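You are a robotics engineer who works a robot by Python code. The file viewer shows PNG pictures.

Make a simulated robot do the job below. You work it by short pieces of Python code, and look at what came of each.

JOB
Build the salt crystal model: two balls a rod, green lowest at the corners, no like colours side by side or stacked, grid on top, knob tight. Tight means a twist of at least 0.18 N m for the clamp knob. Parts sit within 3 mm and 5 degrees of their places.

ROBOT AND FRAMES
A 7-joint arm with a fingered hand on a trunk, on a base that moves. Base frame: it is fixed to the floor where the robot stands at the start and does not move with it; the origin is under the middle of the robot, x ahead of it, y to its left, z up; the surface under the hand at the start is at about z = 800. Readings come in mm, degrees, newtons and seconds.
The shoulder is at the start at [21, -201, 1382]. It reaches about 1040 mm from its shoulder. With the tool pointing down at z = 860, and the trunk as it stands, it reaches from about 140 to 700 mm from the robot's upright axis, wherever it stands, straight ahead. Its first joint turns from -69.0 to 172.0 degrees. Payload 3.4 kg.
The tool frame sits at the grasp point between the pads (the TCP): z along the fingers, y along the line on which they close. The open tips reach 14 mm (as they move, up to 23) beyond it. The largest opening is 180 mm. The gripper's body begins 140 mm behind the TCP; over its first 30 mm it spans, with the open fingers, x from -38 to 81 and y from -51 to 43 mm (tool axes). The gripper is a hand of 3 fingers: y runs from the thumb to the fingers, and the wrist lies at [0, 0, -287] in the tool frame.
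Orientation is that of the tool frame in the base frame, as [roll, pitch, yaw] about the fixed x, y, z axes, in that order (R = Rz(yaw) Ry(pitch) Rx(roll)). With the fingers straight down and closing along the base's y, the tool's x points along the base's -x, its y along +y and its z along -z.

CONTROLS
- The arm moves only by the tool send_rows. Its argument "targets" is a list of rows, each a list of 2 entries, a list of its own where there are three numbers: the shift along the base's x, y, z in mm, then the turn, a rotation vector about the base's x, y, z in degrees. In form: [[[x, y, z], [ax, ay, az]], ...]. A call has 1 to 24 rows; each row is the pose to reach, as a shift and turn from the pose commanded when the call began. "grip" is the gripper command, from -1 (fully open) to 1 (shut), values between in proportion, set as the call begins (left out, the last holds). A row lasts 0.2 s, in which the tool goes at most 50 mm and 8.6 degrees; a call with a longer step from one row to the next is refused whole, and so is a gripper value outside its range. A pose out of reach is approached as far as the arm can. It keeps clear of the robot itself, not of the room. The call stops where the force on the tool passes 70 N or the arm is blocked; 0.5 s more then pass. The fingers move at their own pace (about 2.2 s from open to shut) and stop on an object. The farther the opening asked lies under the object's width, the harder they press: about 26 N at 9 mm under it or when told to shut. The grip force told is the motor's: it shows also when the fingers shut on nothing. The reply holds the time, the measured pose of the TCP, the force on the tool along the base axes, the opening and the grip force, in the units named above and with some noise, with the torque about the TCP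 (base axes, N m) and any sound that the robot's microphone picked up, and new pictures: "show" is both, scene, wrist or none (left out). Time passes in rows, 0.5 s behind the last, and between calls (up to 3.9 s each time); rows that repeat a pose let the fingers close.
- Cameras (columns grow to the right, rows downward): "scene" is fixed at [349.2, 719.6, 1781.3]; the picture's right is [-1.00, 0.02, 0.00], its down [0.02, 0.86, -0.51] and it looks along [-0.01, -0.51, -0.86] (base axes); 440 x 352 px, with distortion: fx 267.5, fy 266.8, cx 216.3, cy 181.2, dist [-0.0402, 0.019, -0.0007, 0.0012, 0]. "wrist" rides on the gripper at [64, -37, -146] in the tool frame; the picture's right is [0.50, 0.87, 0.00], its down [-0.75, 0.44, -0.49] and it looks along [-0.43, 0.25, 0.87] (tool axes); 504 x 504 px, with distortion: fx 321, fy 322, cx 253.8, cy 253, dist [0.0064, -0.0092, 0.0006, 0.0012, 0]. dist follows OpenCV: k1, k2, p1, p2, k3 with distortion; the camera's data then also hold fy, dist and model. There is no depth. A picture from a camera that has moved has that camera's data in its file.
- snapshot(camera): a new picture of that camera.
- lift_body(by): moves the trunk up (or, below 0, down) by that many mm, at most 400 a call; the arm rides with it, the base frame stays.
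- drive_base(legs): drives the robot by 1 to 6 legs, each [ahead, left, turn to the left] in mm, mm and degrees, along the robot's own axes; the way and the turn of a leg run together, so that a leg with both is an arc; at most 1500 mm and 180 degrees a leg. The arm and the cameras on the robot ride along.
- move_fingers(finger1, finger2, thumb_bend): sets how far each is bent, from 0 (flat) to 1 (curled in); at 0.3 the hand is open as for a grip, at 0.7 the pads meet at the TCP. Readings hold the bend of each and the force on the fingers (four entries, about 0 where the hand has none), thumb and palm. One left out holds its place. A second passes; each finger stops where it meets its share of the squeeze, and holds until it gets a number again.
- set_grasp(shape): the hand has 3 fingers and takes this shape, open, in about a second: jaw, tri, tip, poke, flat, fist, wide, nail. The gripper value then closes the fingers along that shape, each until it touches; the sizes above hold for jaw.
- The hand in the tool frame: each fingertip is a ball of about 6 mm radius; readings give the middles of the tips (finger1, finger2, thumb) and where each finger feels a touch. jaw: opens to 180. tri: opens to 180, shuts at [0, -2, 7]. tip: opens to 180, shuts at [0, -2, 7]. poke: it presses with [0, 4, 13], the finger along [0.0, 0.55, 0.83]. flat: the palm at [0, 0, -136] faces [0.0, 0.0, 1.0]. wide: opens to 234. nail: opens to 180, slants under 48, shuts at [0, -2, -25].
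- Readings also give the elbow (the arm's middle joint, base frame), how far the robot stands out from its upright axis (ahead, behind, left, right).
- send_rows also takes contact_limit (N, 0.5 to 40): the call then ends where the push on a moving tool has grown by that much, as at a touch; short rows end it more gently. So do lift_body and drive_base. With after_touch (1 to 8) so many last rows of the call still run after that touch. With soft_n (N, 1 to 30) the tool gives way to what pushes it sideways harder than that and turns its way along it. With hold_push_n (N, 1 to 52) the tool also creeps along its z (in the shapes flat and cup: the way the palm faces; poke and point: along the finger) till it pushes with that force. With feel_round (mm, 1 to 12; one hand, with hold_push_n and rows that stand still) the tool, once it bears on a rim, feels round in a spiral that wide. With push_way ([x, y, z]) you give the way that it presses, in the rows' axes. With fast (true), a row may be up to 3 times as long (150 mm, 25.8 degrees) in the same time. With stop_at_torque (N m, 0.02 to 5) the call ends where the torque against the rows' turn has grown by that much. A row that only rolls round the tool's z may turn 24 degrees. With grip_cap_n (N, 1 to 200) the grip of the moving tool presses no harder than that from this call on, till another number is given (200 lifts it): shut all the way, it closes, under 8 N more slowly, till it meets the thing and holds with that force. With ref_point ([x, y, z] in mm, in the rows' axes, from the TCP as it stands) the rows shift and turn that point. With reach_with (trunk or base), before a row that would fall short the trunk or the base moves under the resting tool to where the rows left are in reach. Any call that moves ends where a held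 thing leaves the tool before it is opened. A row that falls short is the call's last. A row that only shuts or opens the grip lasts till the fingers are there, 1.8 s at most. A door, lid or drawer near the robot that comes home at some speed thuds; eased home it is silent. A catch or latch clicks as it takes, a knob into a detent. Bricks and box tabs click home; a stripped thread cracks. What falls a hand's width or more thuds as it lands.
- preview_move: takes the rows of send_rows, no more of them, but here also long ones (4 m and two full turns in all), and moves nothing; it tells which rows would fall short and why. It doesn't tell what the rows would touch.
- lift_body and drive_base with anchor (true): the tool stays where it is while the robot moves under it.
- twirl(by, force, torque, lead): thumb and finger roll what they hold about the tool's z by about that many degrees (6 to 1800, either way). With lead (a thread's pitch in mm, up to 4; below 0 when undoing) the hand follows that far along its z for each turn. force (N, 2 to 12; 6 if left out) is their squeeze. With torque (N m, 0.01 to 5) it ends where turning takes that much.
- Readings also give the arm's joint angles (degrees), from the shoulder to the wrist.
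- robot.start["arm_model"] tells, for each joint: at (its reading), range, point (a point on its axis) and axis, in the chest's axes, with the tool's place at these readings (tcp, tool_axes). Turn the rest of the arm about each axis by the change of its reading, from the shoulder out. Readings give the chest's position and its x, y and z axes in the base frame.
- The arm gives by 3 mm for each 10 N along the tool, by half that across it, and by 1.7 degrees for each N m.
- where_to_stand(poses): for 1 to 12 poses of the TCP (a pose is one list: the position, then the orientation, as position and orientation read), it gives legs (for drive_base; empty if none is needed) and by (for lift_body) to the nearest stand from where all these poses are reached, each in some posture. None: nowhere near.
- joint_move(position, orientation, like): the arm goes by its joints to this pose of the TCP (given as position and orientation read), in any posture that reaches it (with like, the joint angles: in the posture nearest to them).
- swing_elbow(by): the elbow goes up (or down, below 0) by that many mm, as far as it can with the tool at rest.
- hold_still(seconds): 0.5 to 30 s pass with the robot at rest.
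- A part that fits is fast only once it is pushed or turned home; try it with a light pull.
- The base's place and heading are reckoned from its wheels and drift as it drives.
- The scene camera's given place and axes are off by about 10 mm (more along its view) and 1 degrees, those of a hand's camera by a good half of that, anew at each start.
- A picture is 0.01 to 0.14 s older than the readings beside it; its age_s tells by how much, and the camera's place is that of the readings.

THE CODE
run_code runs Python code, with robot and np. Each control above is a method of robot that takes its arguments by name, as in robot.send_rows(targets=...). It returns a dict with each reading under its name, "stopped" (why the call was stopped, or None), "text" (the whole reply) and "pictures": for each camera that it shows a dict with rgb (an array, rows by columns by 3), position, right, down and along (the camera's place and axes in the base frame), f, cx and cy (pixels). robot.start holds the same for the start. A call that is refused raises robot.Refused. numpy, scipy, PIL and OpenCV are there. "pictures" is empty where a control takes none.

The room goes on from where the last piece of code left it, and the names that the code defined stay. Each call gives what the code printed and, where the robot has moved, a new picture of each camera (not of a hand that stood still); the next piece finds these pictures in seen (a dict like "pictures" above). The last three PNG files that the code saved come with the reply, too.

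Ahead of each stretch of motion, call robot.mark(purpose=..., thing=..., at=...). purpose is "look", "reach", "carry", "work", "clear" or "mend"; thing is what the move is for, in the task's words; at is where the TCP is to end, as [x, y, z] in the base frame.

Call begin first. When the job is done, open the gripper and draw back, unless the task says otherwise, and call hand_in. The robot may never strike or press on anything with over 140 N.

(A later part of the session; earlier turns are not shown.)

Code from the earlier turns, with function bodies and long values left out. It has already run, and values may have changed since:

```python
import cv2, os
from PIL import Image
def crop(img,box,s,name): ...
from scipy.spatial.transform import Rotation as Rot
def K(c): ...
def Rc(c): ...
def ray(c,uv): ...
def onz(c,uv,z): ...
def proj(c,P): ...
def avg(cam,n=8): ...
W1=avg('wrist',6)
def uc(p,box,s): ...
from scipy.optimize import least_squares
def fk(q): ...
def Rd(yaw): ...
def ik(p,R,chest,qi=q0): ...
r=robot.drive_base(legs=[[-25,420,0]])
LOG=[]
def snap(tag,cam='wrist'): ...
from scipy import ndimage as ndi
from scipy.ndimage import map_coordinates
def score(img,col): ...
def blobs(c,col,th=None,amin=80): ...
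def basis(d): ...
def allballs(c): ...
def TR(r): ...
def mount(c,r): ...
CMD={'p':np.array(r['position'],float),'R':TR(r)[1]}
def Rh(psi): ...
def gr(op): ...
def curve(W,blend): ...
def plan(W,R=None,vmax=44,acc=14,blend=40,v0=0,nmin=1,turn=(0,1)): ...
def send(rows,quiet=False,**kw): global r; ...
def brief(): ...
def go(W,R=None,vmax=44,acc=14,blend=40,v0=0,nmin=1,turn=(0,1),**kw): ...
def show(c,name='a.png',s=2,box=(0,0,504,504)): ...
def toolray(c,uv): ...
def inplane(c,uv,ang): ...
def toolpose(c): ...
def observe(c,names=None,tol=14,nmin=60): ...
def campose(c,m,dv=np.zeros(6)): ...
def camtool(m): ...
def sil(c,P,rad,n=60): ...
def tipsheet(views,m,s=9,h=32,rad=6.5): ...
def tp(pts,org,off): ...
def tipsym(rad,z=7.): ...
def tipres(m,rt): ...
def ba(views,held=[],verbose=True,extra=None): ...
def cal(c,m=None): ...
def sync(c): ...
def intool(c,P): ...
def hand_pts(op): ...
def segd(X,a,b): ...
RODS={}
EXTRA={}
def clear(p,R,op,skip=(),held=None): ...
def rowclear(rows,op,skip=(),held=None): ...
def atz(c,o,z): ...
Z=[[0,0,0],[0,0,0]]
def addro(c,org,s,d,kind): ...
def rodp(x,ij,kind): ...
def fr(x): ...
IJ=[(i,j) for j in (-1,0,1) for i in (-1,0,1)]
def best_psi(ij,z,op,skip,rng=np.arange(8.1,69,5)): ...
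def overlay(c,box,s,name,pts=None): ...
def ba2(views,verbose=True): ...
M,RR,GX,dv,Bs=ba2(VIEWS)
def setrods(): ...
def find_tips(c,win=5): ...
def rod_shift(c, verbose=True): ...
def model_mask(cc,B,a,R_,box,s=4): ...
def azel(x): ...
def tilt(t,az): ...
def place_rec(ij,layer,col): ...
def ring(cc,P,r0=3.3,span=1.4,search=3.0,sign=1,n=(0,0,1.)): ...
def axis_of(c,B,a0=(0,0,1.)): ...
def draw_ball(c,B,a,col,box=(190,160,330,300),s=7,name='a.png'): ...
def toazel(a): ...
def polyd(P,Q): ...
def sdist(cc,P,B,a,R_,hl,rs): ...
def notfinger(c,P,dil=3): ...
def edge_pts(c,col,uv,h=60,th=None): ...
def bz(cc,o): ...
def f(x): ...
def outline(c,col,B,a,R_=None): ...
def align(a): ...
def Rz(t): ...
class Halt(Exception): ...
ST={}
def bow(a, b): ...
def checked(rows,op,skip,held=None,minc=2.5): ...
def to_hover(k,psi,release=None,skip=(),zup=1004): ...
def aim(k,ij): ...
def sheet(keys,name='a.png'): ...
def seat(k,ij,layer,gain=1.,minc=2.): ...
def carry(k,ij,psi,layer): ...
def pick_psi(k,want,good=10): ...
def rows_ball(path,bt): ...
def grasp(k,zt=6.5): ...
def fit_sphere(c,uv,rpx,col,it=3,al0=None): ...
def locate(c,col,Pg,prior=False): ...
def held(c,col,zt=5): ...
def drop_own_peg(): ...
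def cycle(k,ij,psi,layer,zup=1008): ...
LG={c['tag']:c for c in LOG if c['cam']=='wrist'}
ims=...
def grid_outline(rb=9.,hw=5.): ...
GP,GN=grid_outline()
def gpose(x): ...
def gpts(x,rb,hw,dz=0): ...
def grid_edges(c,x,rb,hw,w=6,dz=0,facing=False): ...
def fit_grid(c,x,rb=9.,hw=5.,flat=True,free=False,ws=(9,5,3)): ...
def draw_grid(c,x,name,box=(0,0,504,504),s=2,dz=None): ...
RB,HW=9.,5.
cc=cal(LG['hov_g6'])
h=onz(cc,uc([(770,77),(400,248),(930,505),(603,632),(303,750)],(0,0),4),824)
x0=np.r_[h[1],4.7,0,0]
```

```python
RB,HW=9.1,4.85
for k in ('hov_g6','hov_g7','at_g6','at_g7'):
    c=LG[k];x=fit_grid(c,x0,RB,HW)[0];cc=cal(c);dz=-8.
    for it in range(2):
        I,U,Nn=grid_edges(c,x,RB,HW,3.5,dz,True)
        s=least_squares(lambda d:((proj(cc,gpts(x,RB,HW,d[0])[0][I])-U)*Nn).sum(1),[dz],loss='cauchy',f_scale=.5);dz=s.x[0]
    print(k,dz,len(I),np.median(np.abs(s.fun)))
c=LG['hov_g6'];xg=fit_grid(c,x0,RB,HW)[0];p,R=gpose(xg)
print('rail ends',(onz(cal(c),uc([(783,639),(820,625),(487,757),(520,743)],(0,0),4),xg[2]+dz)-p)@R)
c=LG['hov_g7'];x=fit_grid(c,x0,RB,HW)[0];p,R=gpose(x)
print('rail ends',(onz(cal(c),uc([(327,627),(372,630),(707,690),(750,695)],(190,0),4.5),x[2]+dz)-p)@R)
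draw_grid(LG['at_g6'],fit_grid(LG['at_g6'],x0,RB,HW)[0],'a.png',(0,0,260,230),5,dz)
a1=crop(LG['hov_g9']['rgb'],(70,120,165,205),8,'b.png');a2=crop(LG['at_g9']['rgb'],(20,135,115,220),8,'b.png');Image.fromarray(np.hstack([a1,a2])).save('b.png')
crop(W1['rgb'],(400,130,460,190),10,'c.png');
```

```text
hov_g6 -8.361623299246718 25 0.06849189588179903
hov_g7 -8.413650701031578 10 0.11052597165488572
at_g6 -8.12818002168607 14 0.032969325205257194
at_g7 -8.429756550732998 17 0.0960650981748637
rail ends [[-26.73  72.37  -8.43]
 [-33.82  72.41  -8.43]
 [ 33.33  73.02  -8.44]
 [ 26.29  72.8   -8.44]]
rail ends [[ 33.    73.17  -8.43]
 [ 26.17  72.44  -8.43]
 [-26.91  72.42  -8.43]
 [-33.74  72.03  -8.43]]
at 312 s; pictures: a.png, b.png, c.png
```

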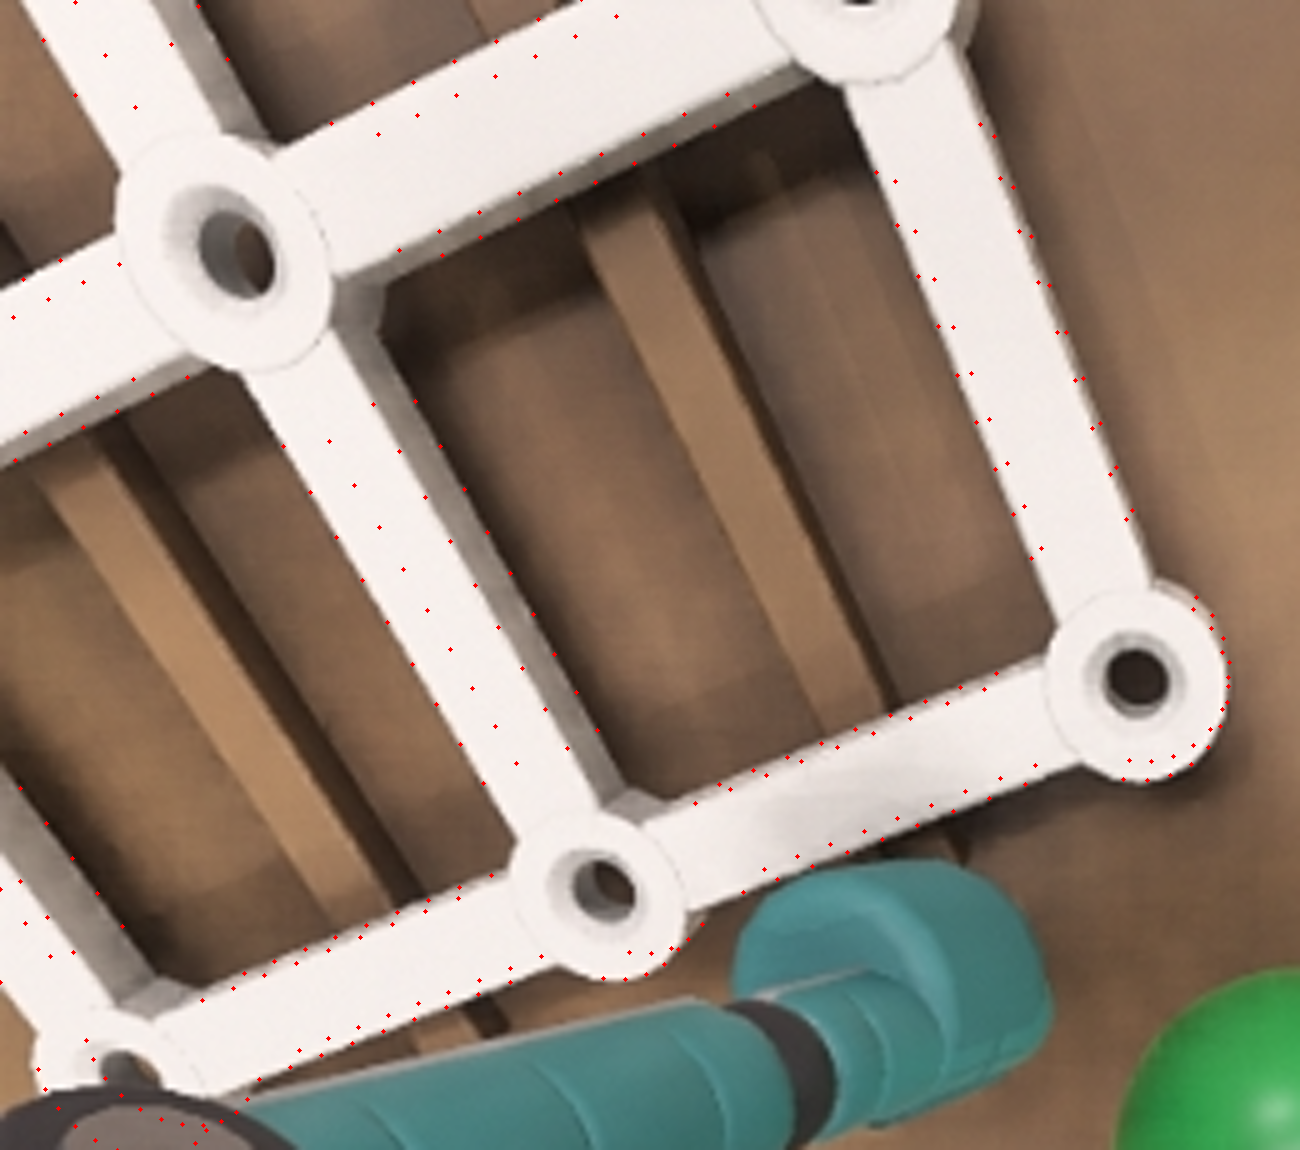

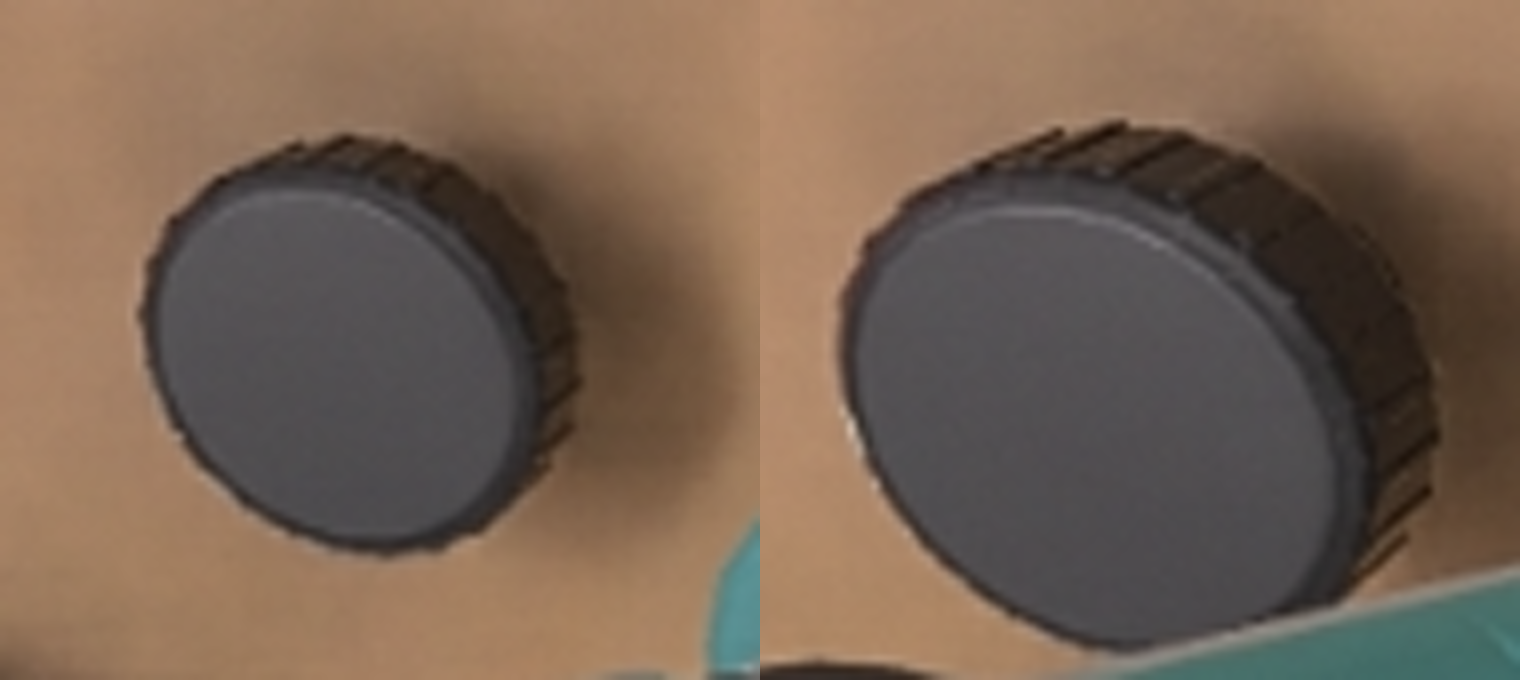

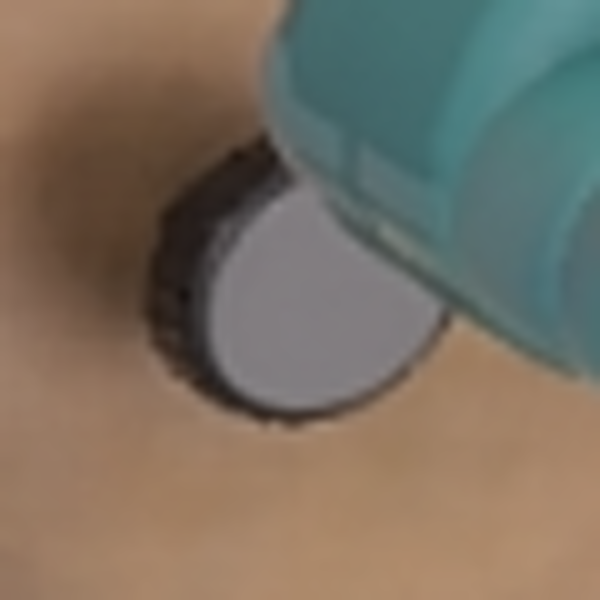

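```python
XG=np.array([511.1,-186.9,825.,4.9,0,0])
def grid_grasp(xg,x2=43.):
    rt=6.3;d=60+HW+rt;P2=np.array([x2,d]);Rm=np.array([[.5,np.sqrt(3)/2],[-np.sqrt(3)/2,.5]])
    def tri(t): P1=np.array([-d,t]);return P1,P1+Rm@(P2-P1)
    from scipy.optimize import brentq
    t=brentq(lambda t:np.linalg.norm(tri(t)[1]-[60,-60])-(RB+rt),-40,-12);P1,P3=tri(t);C=(P1+P2+P3)/3
    az=np.degrees(np.arctan2(*(P3-C)[::-1]));p,R=gpose(xg)
    return p+R@np.r_[C,-4+7.],az+xg[3]+90,2*(np.linalg.norm(P3-C)-rt),(P1,P2,P3)
pgr,psg,opg,tri_=grid_grasp(XG);print(pgr,psg,opg,tri_)
print('bin edge',onz(cal(W1),[(272,243),(393,25),(268,250),(205,372)],870))
EXTRA.pop('gridedge',None)
up=np.r_[CMD['p'][:2]+[0,-8],990]
rows=plan([np.r_[CMD['p'][:2],985],up+[2,-12,4]],acc=11,blend=[(15,15)]);print(checked(rows,49,[ST['placed']]))
robot.mark(purpose="clear",thing="ball on its rod",at=list(up))
send([Z],grip=gr(49),quiet=True);send(rows)
c=snap('allballs');ST['all']=c
hov=pgr+[0,0,55]
rows=plan([CMD['p']+[25,-110,4],hov+[0,20,45],hov],Rh(psg),blend=[60,(70,30)],acc=11);print(len(rows),checked(rows,60,[]),rowclear(rows[2:],180))
robot.mark(purpose="reach",thing="the grid",at=list(pgr))
send(rows,grip=-1)
c=snap('hov_grid');ST['hov']=c;sync(c)
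xg,_,n,e=fit_grid(c,XG,RB,HW);print(xg,n,e)
draw_grid(c,xg,'a.png');show(ST['all'],'b.png')
```

```text
[ 524.45 -193.96  828.  ] 43.9925536299193 157.2289513979765 (array([-71.15, -21.59]), array([43.  , 71.15]), array([ 66.24, -74.08]))
bin edge [[ 555.58 -305.5   870.  ]
 [ 322.65 -325.52  870.  ]
 [ 566.08 -304.73  870.  ]
 [ 796.59 -278.75  870.  ]]
(9.9, 'pL1_20')
t 314.6 pos [366.9, 477.4, 993.6] cmd [367.91 477.44 994.  ] ori [178.2, 0.3, 173.4] F [-0.6, -0.6, -0.1] op 48.8 ff 0.0 {"joints allow a turn about the tool's z of": [160.0, -190.0]}
21 (30.0, (1, -1)) (28.9, (-1, -1))
t 320.0 pos [523.7, -193.3, 882.9] cmd [ 524.45 -193.96  883.  ] ori [-179.9, 0.0, -136.1] F [0.2, -0.1, -1.2] op 180.1 ff 0.0 {"joints allow a turn about the tool's z of": [300.0, -40.0]}
[ 510.64 -186.32  824.83    4.91    0.01    0.  ] 158 0.132513013204706
at 320 s; pictures: scene, wrist, a.png, b.png
```

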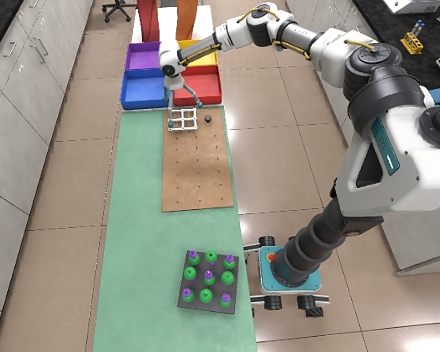

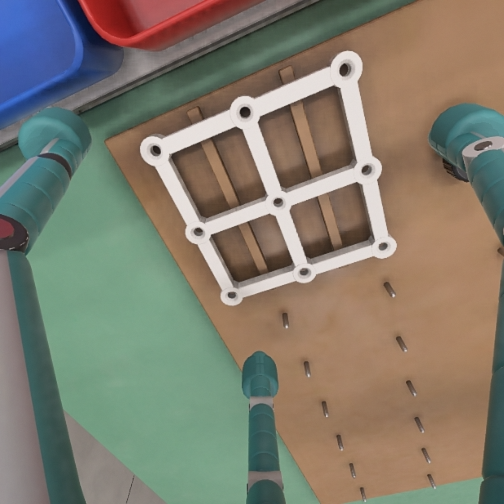

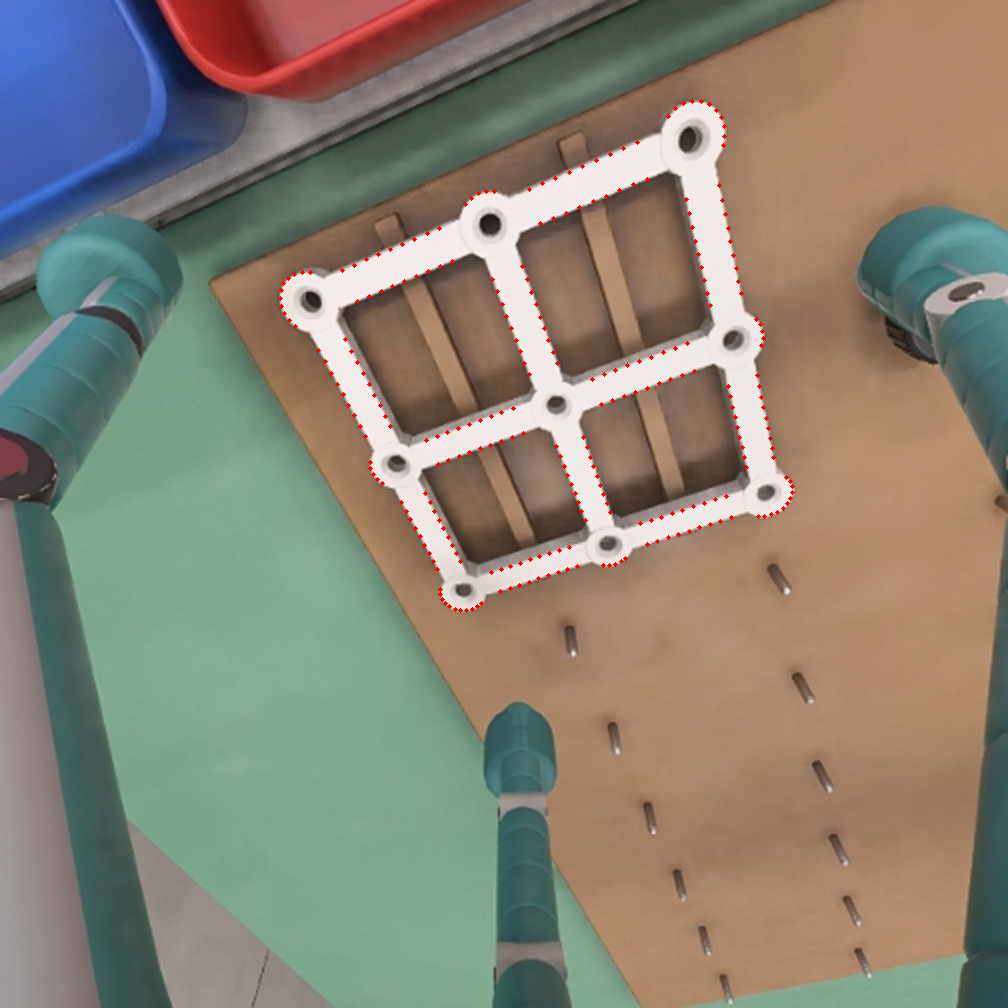

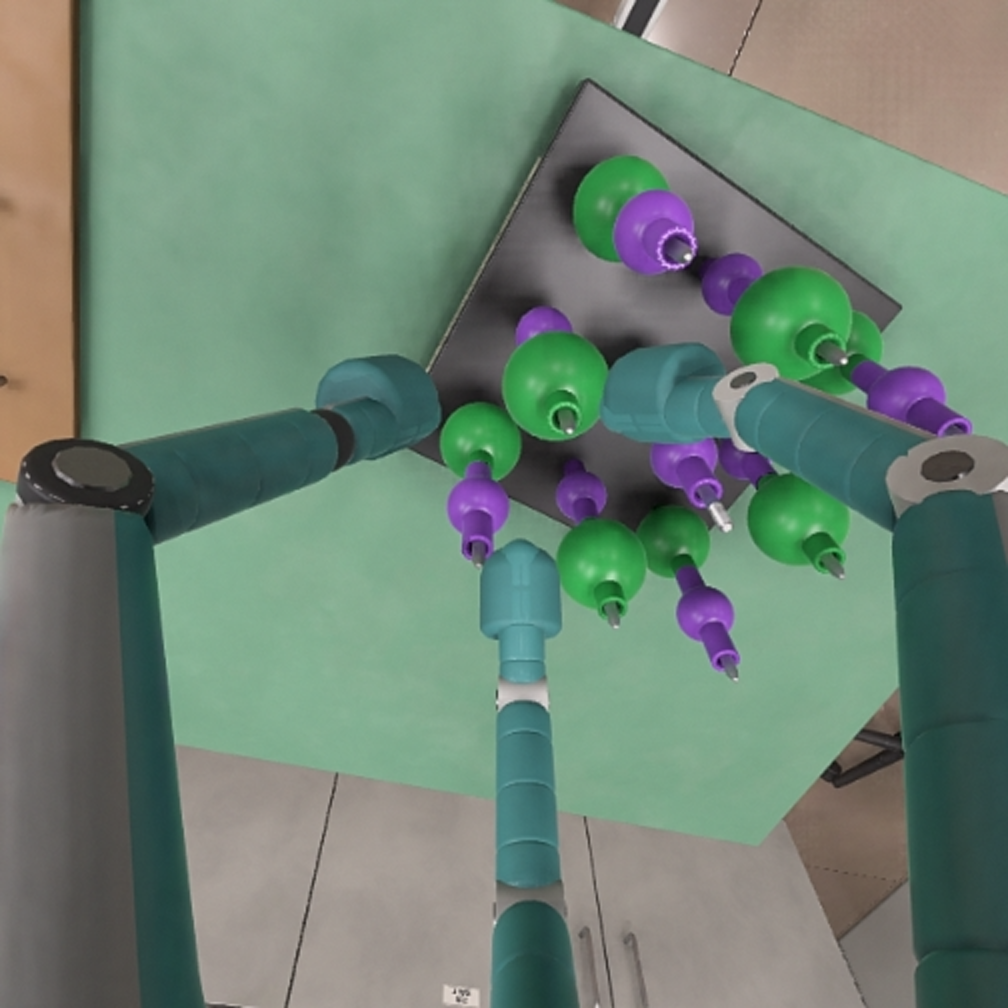

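```python
pgr,psg,opg,tri_=grid_grasp(xg)
rows=plan([pgr+[0,0,28],pgr],Rh(psg),acc=5,vmax=15,blend=15);print(checked(rows,180,[]))
send(rows)
c=snap('at_grid');sync(c);xg2,_,n,e=fit_grid(c,xg,RB,HW);print(xg2,n,e)
p,R=gpose(xg2);tips=(np.array(r['fingertips'])@CMD['R'].T+CMD['p']-p)@R;print(tips,grid_grasp(xg2)[0]-CMD['p'])
draw_grid(c,xg2,'a.png');
```

```text
(69.6, 'peg24')
t 321.7 pos [526.9, -193.3, 828.0] cmd [ 523.99 -193.38  827.83] ori [180.0, 0.0, -136.0] F [-0.1, 0.3, 0.0] op 180.1 ff 0.1 {"joints allow a turn about the tool's z of": [310.0, -30.0]}
[ 511.69 -186.61  825.36    4.91    0.01    0.  ] 155 0.16676382876895396
[[-82.88 -22.88  -4.14]
 [ 48.36  82.16  -4.02]
 [ 74.45 -83.51  -3.94]] [-0.64 -0.34 -0.07]
at 322 s; pictures: scene, wrist, a.png
```

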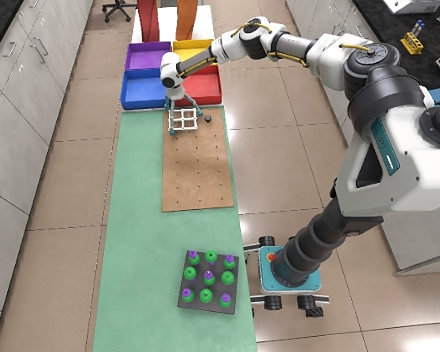

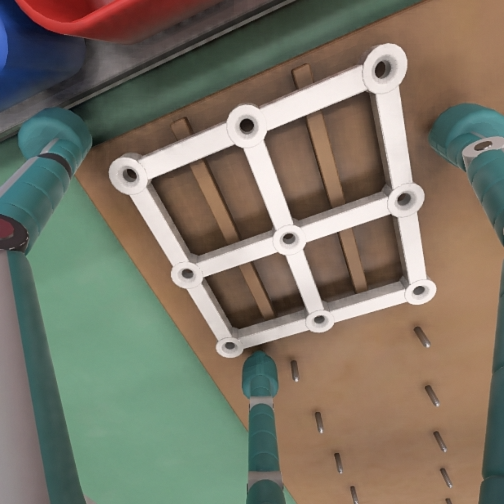

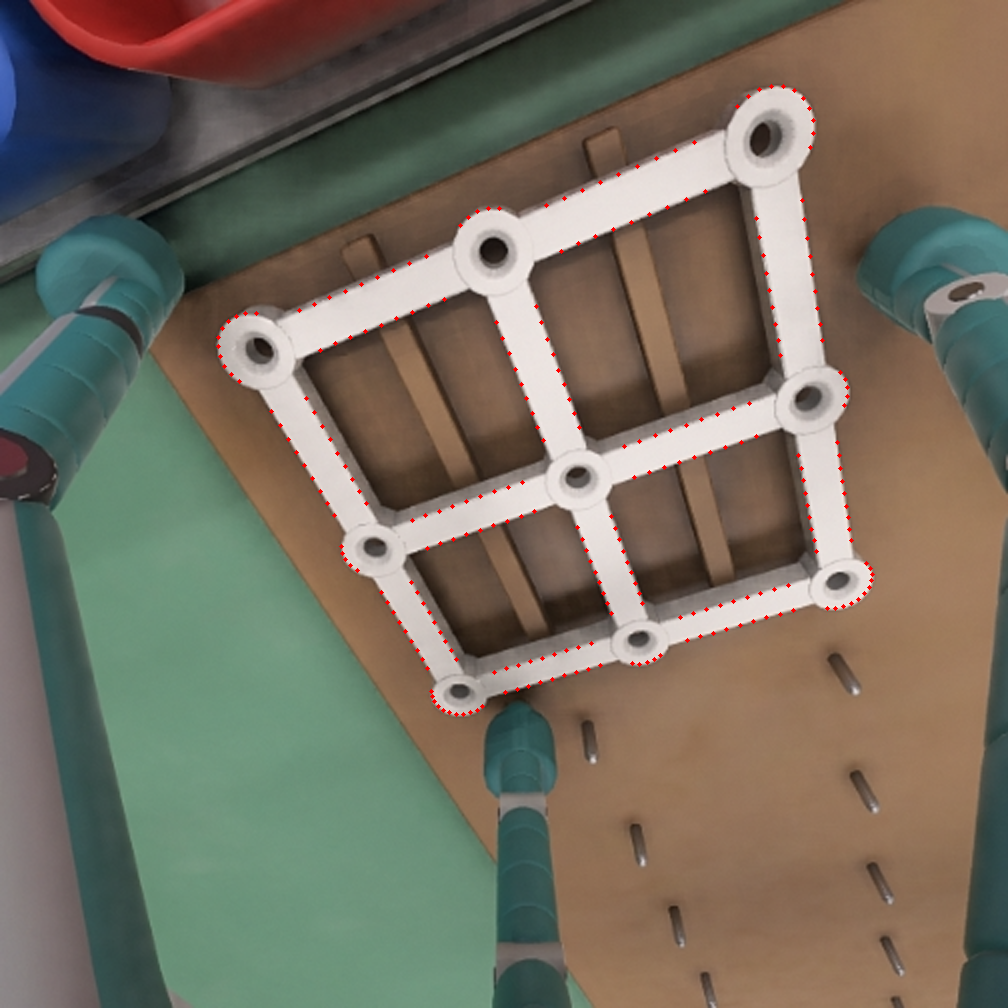

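```python
send([Z],grip=gr(150),grip_cap_n=10);print(r['finger forces'],r['fingertips'])
c=snap('grip_grid');sync(c);xg3,_,n,e=fit_grid(c,xg2,RB,HW,flat=False);print(xg3,n,e)
p,R=gpose(xg3);print('tips',(np.array(r['fingertips'])@CMD['R'].T+CMD['p']-p)@R)
if r.get('touch'): print('touch',(np.array(r['touch'])@CMD['R'].T+CMD['p']-p)@R)
draw_grid(c,xg3,'a.png');
```

```text
t 323.0 pos [526.5, -193.6, 828.1] cmd [ 525.68 -193.33  828.42] ori [180.0, 0.0, -136.0] F [-0.9, -0.1, 0.3] op 156.4 ff 10.2 {'mean force': [-0.13, -0.16, 0.06], 'touch': [[67.8, 39.0, 8.6], [-69.1, 39.5, 8.2], [-3.1, -78.0, 2.5]], "joints allow a turn about the tool's z of": [310.0, -30.0]}
[7.6, 9.1, 0.0, 0.0, 8.5, 0.0] [[70.3, 40.7, 8.8], [-70.8, 42.3, 7.9], [0.5, -81.9, 8.8]]
[ 512.63 -186.37  825.51    5.46    0.05   -0.16] 140 0.18234228251668833
tips [[-68.37 -20.35  -5.6 ]
 [ 41.08  68.71  -4.97]
 [ 62.56 -72.88  -5.88]]
touch [[-65.36 -20.13  -5.41]
 [ 41.49  65.46  -5.27]
 [ 62.97 -67.58   0.42]]
at 323 s; pictures: scene, wrist, a.png
```

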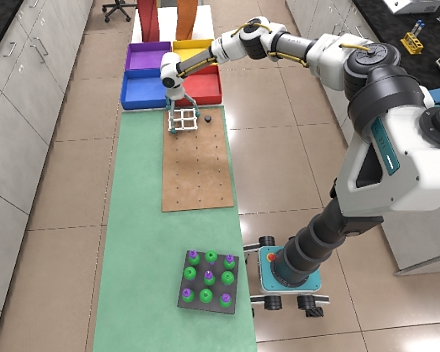

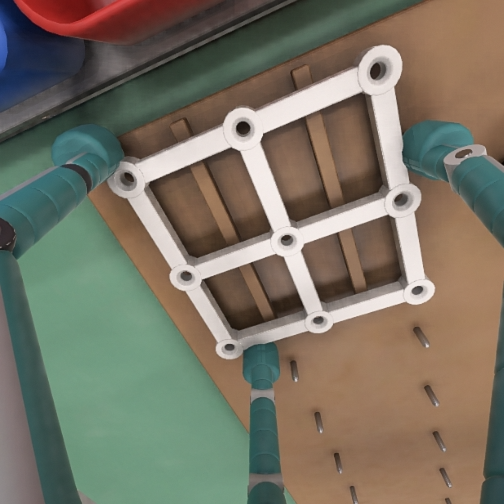

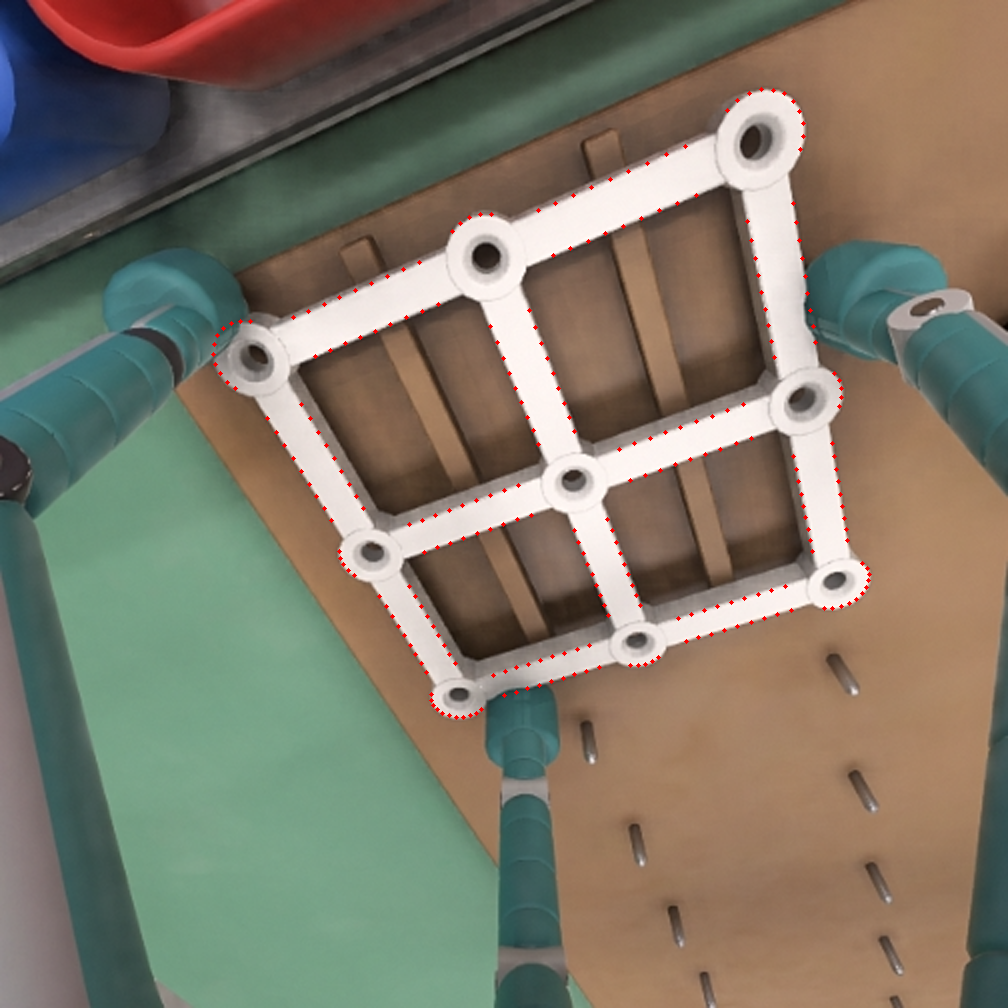

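```python
def grid_in_tool(c,x):
    p,R=toolpose(c);g,G=gpose(x);return R.T@(g-p),R.T@G
def grid_from_tool(c,gt):
    p,R=toolpose(c);e=Rot.from_matrix(R@gt[1]).as_euler('xyz',degrees=True);return np.r_[p+R@gt[0],e[2],e[0],e[1]]
GT=grid_in_tool(c,xg3)
robot.mark(purpose="carry",thing="the grid onto the rods",at=[384,547,953])
go([CMD['p']+[0,0,25]],acc=5);print(r['finger forces'],r['fingertips'])
c=snap('lift_grid');sync(c);xp=grid_from_tool(c,GT);x4,_,n,e=fit_grid(c,xp,RB,HW,flat=False);print(xp,x4,n,e)
draw_grid(c,x4,'a.png');
```

```text
t 324.5 pos [524.9, -192.6, 853.0] cmd [ 525.38 -193.65  853.55] ori [-179.9, 0.0, -136.0] F [-0.5, 0.4, -0.8] op 155.4 ff 10.1 {'touch': [[66.8, 38.9, 7.9], [-69.5, 39.2, 7.8], [-2.0, -78.0, 3.3]], "joints allow a turn about the tool's z of": [300.0, -30.0]}
[7.9, 9.8, 0.0, 0.0, 8.6, 0.0] [[69.9, 42.6, 8.1], [-71.4, 42.1, 8.4], [0.5, -81.9, 8.8]]
[ 510.77 -186.21  851.84    5.43   -0.01   -0.15] [ 511.17 -185.88  851.87    5.08   -0.08   -0.1 ] 140 0.19321248944450592
at 324 s; pictures: scene, wrist, a.png
```

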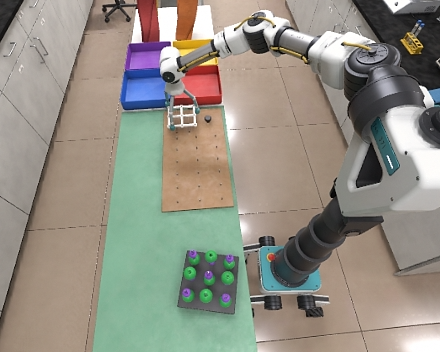

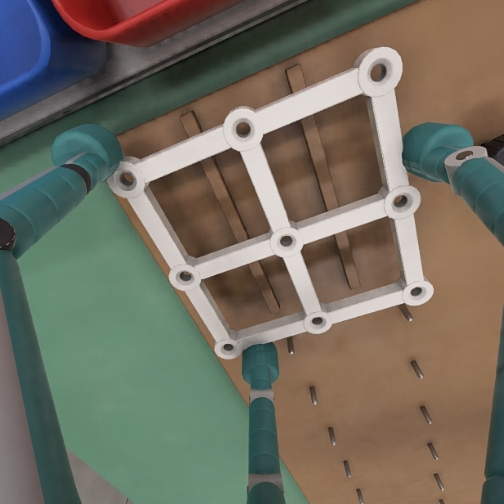

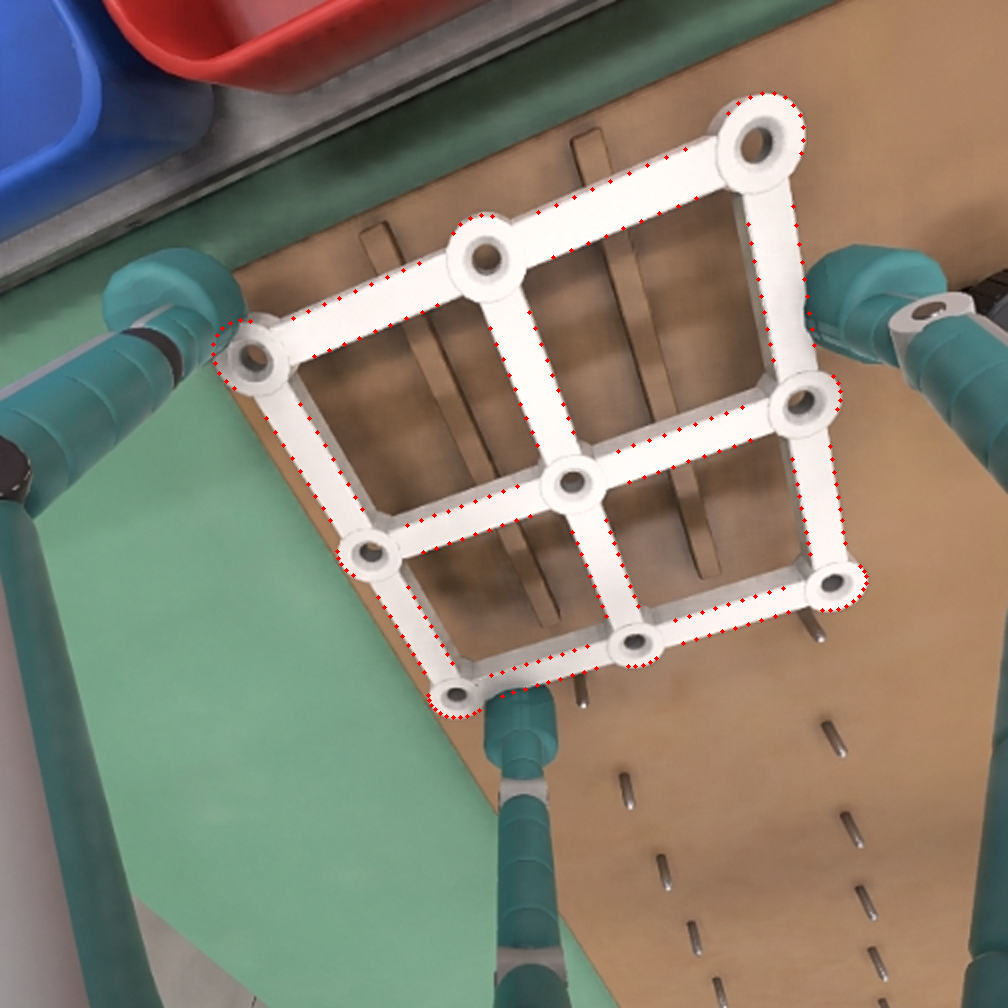

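```python
GT=grid_in_tool(c,x4)
def tool_for_grid(x,gt):
    g,G=gpose(x);R=G@gt[1].T;return g-R@gt[0],R
xt=np.array([GX[0]+.3,GX[1],979.,GX[2],0,0]);ph,Rg=tool_for_grid(xt,GT);print(ph,Rot.from_matrix(Rg).as_euler('xyz',degrees=True))
p=CMD['p'];W=[p+[0,10,60],(440,300,1000),ph+[0,0,18],ph]
rows=plan(W,Rg,blend=[(40,80),100,(40,14)],acc=8,vmax=44,turn=(.1,.9))
HG=np.array([np.r_[GT[0]+GT[1]@[i,j,-4],8] for i in np.arange(-60,61,15) for j in np.arange(-60,61,15)])
print(len(rows),checked(rows,156,[],HG,minc=0))
send(rows);print(r['finger forces'])
c=snap('over_grid');ST['over']=c;sync(c);xp=grid_from_tool(c,GT);x5,_,n,e=fit_grid(c,xp,RB,HW,flat=False);print(xp,x5,n,e)
sh,T,e=rod_shift(c);overlay(c,(0,0,504,504),2.5,'a.png',np.vstack([gpts(x5,RB,HW)[0],[RODS[ij][1] for ij in IJ]]));
```

```text
[382.8  546.49 981.99] [ 179.9    -0.02 -148.04]
24 (0.6, (0, 0))
t 329.9 pos [384.0, 546.6, 980.4] cmd [382.8  546.49 981.99] ori [179.9, 0.0, -148.0] F [-0.1, 0.2, -0.6] op 155.8 ff 9.9 {'touch': [[66.7, 38.5, 8.7], [-68.9, 39.5, 8.5], [-1.6, -78.4, 3.4]], "joints allow a turn about the tool's z of": [200.0, -150.0]}
[5.7, 9.8, 0.1, 0.0, 9.1, 0.1]
[373.37 556.83 978.    -6.88  -0.1    0.02] [374.05 557.17 977.77  -6.81   0.04  -0.03] 141 0.18012177655464157
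at 330 s; pictures: scene, wrist, a.png
```

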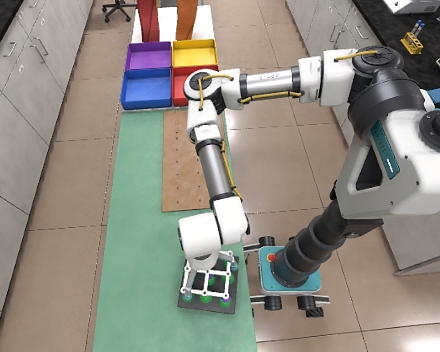

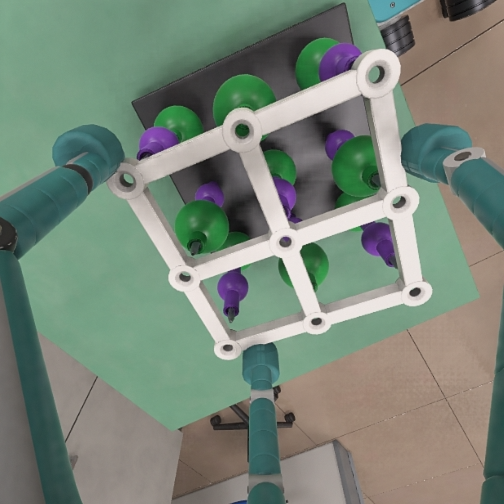

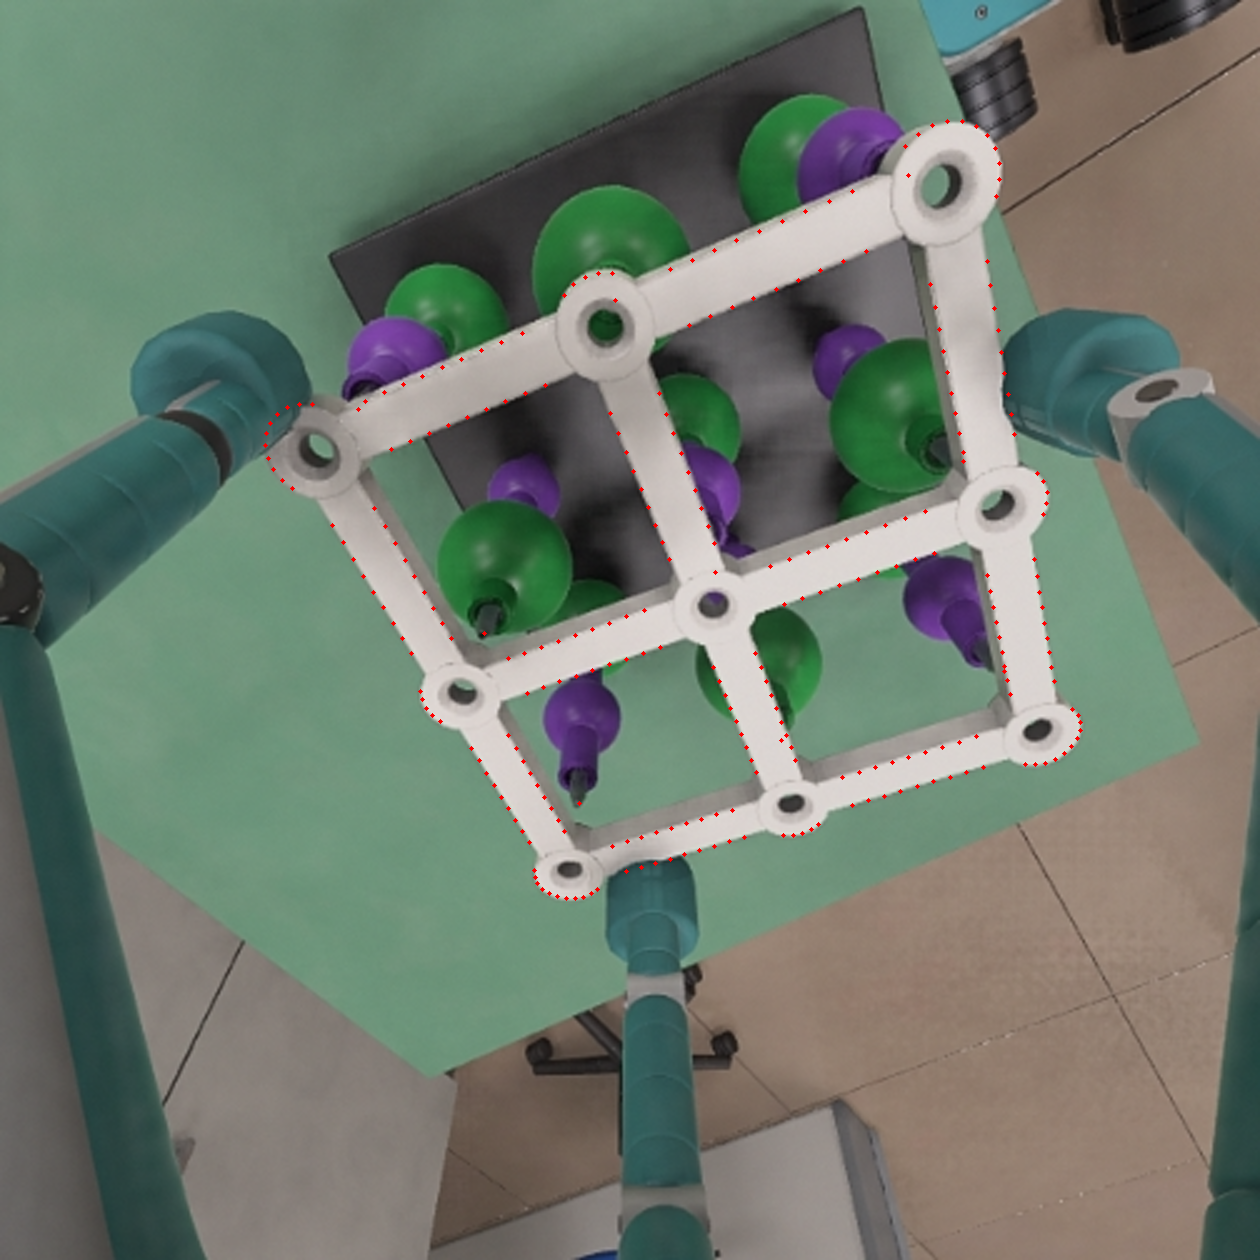

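```python
c2=dict(c);c2['rgb']=np.clip(c['rgb'].astype(float)*1.6,0,255).astype(np.uint8)
P=[RODS[ij][1]+[0,0,-d] for ij in IJ for d in (0,5,10)]
a1=overlay(c2,(178,228,214,264),18,None,P);a2=overlay(c2,(214,294,250,330),18,None,P);Image.fromarray(np.hstack([a1,a2])).save('a.png')
```

```text
at 330 s; pictures: a.png
```

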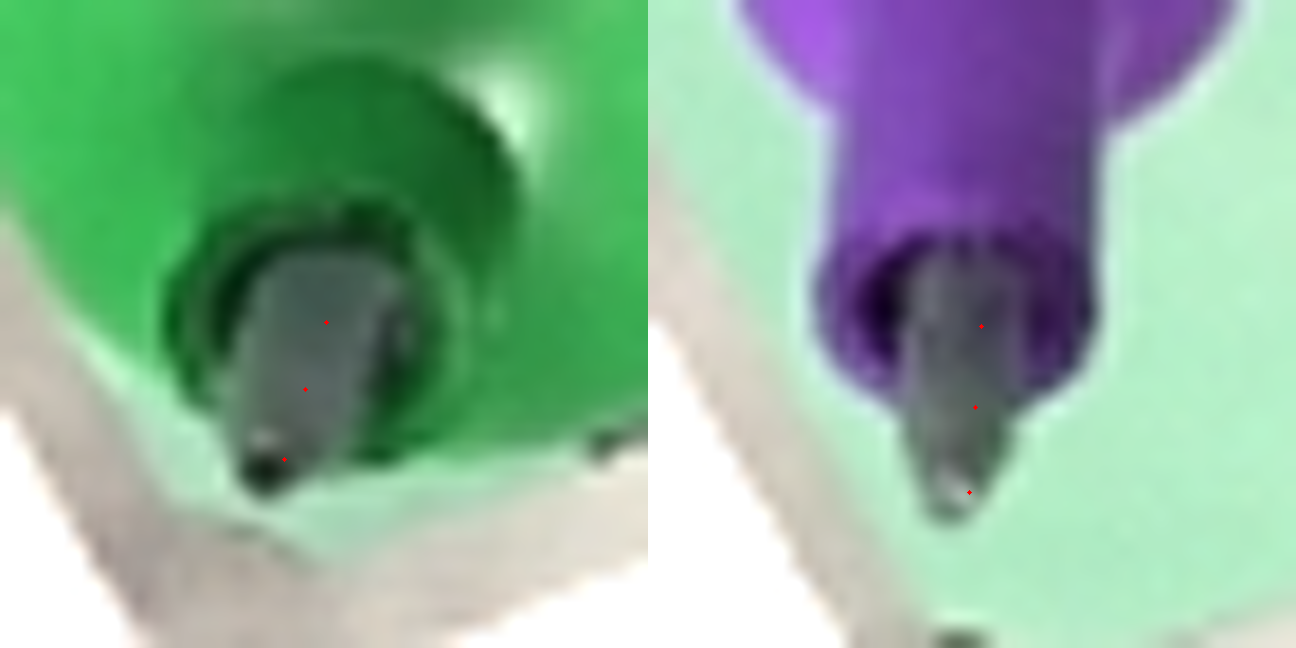

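```python
rows=[[[-1.5*min(1,z/4),-.9*min(1,z/4),-z],[0,0,0]] for z in (2,4,8,12,16,20,23,26,28,29)]
send(rows,contact_limit=4);print(r['finger forces'],r['wrist_torque'])
c=snap('down_grid');sync(c);xp=grid_from_tool(c,GT);x6,_,n,e=fit_grid(c,xp,RB,HW,flat=False);print(xp,x6,n,e)
overlay(c,(0,0,504,504),2.5,'a.png',[RODS[ij][1] for ij in IJ]);
```

```text
t 332.5 pos [382.5, 545.7, 953.3] cmd [382.37 545.92 952.  ] ori [179.9, -0.1, -148.0] F [0.4, 0.1, 2.2] op 155.3 ff 10.0 {'touch': [[65.5, 39.2, 8.6], [-70.2, 39.0, 8.8], [-2.5, -77.4, 4.5]], "joints allow a turn about the tool's z of": [200.0, -150.0]}
[5.1, 9.9, 0.1, 0.0, 9.6, 0.1] [0.09, 0.0, 0.0]
[371.52 554.98 950.57  -6.84   0.02   0.04] [372.39 555.48 950.88  -6.9    0.32   0.04] 141 0.1854694517012088
at 332 s; pictures: scene, wrist, a.png
```

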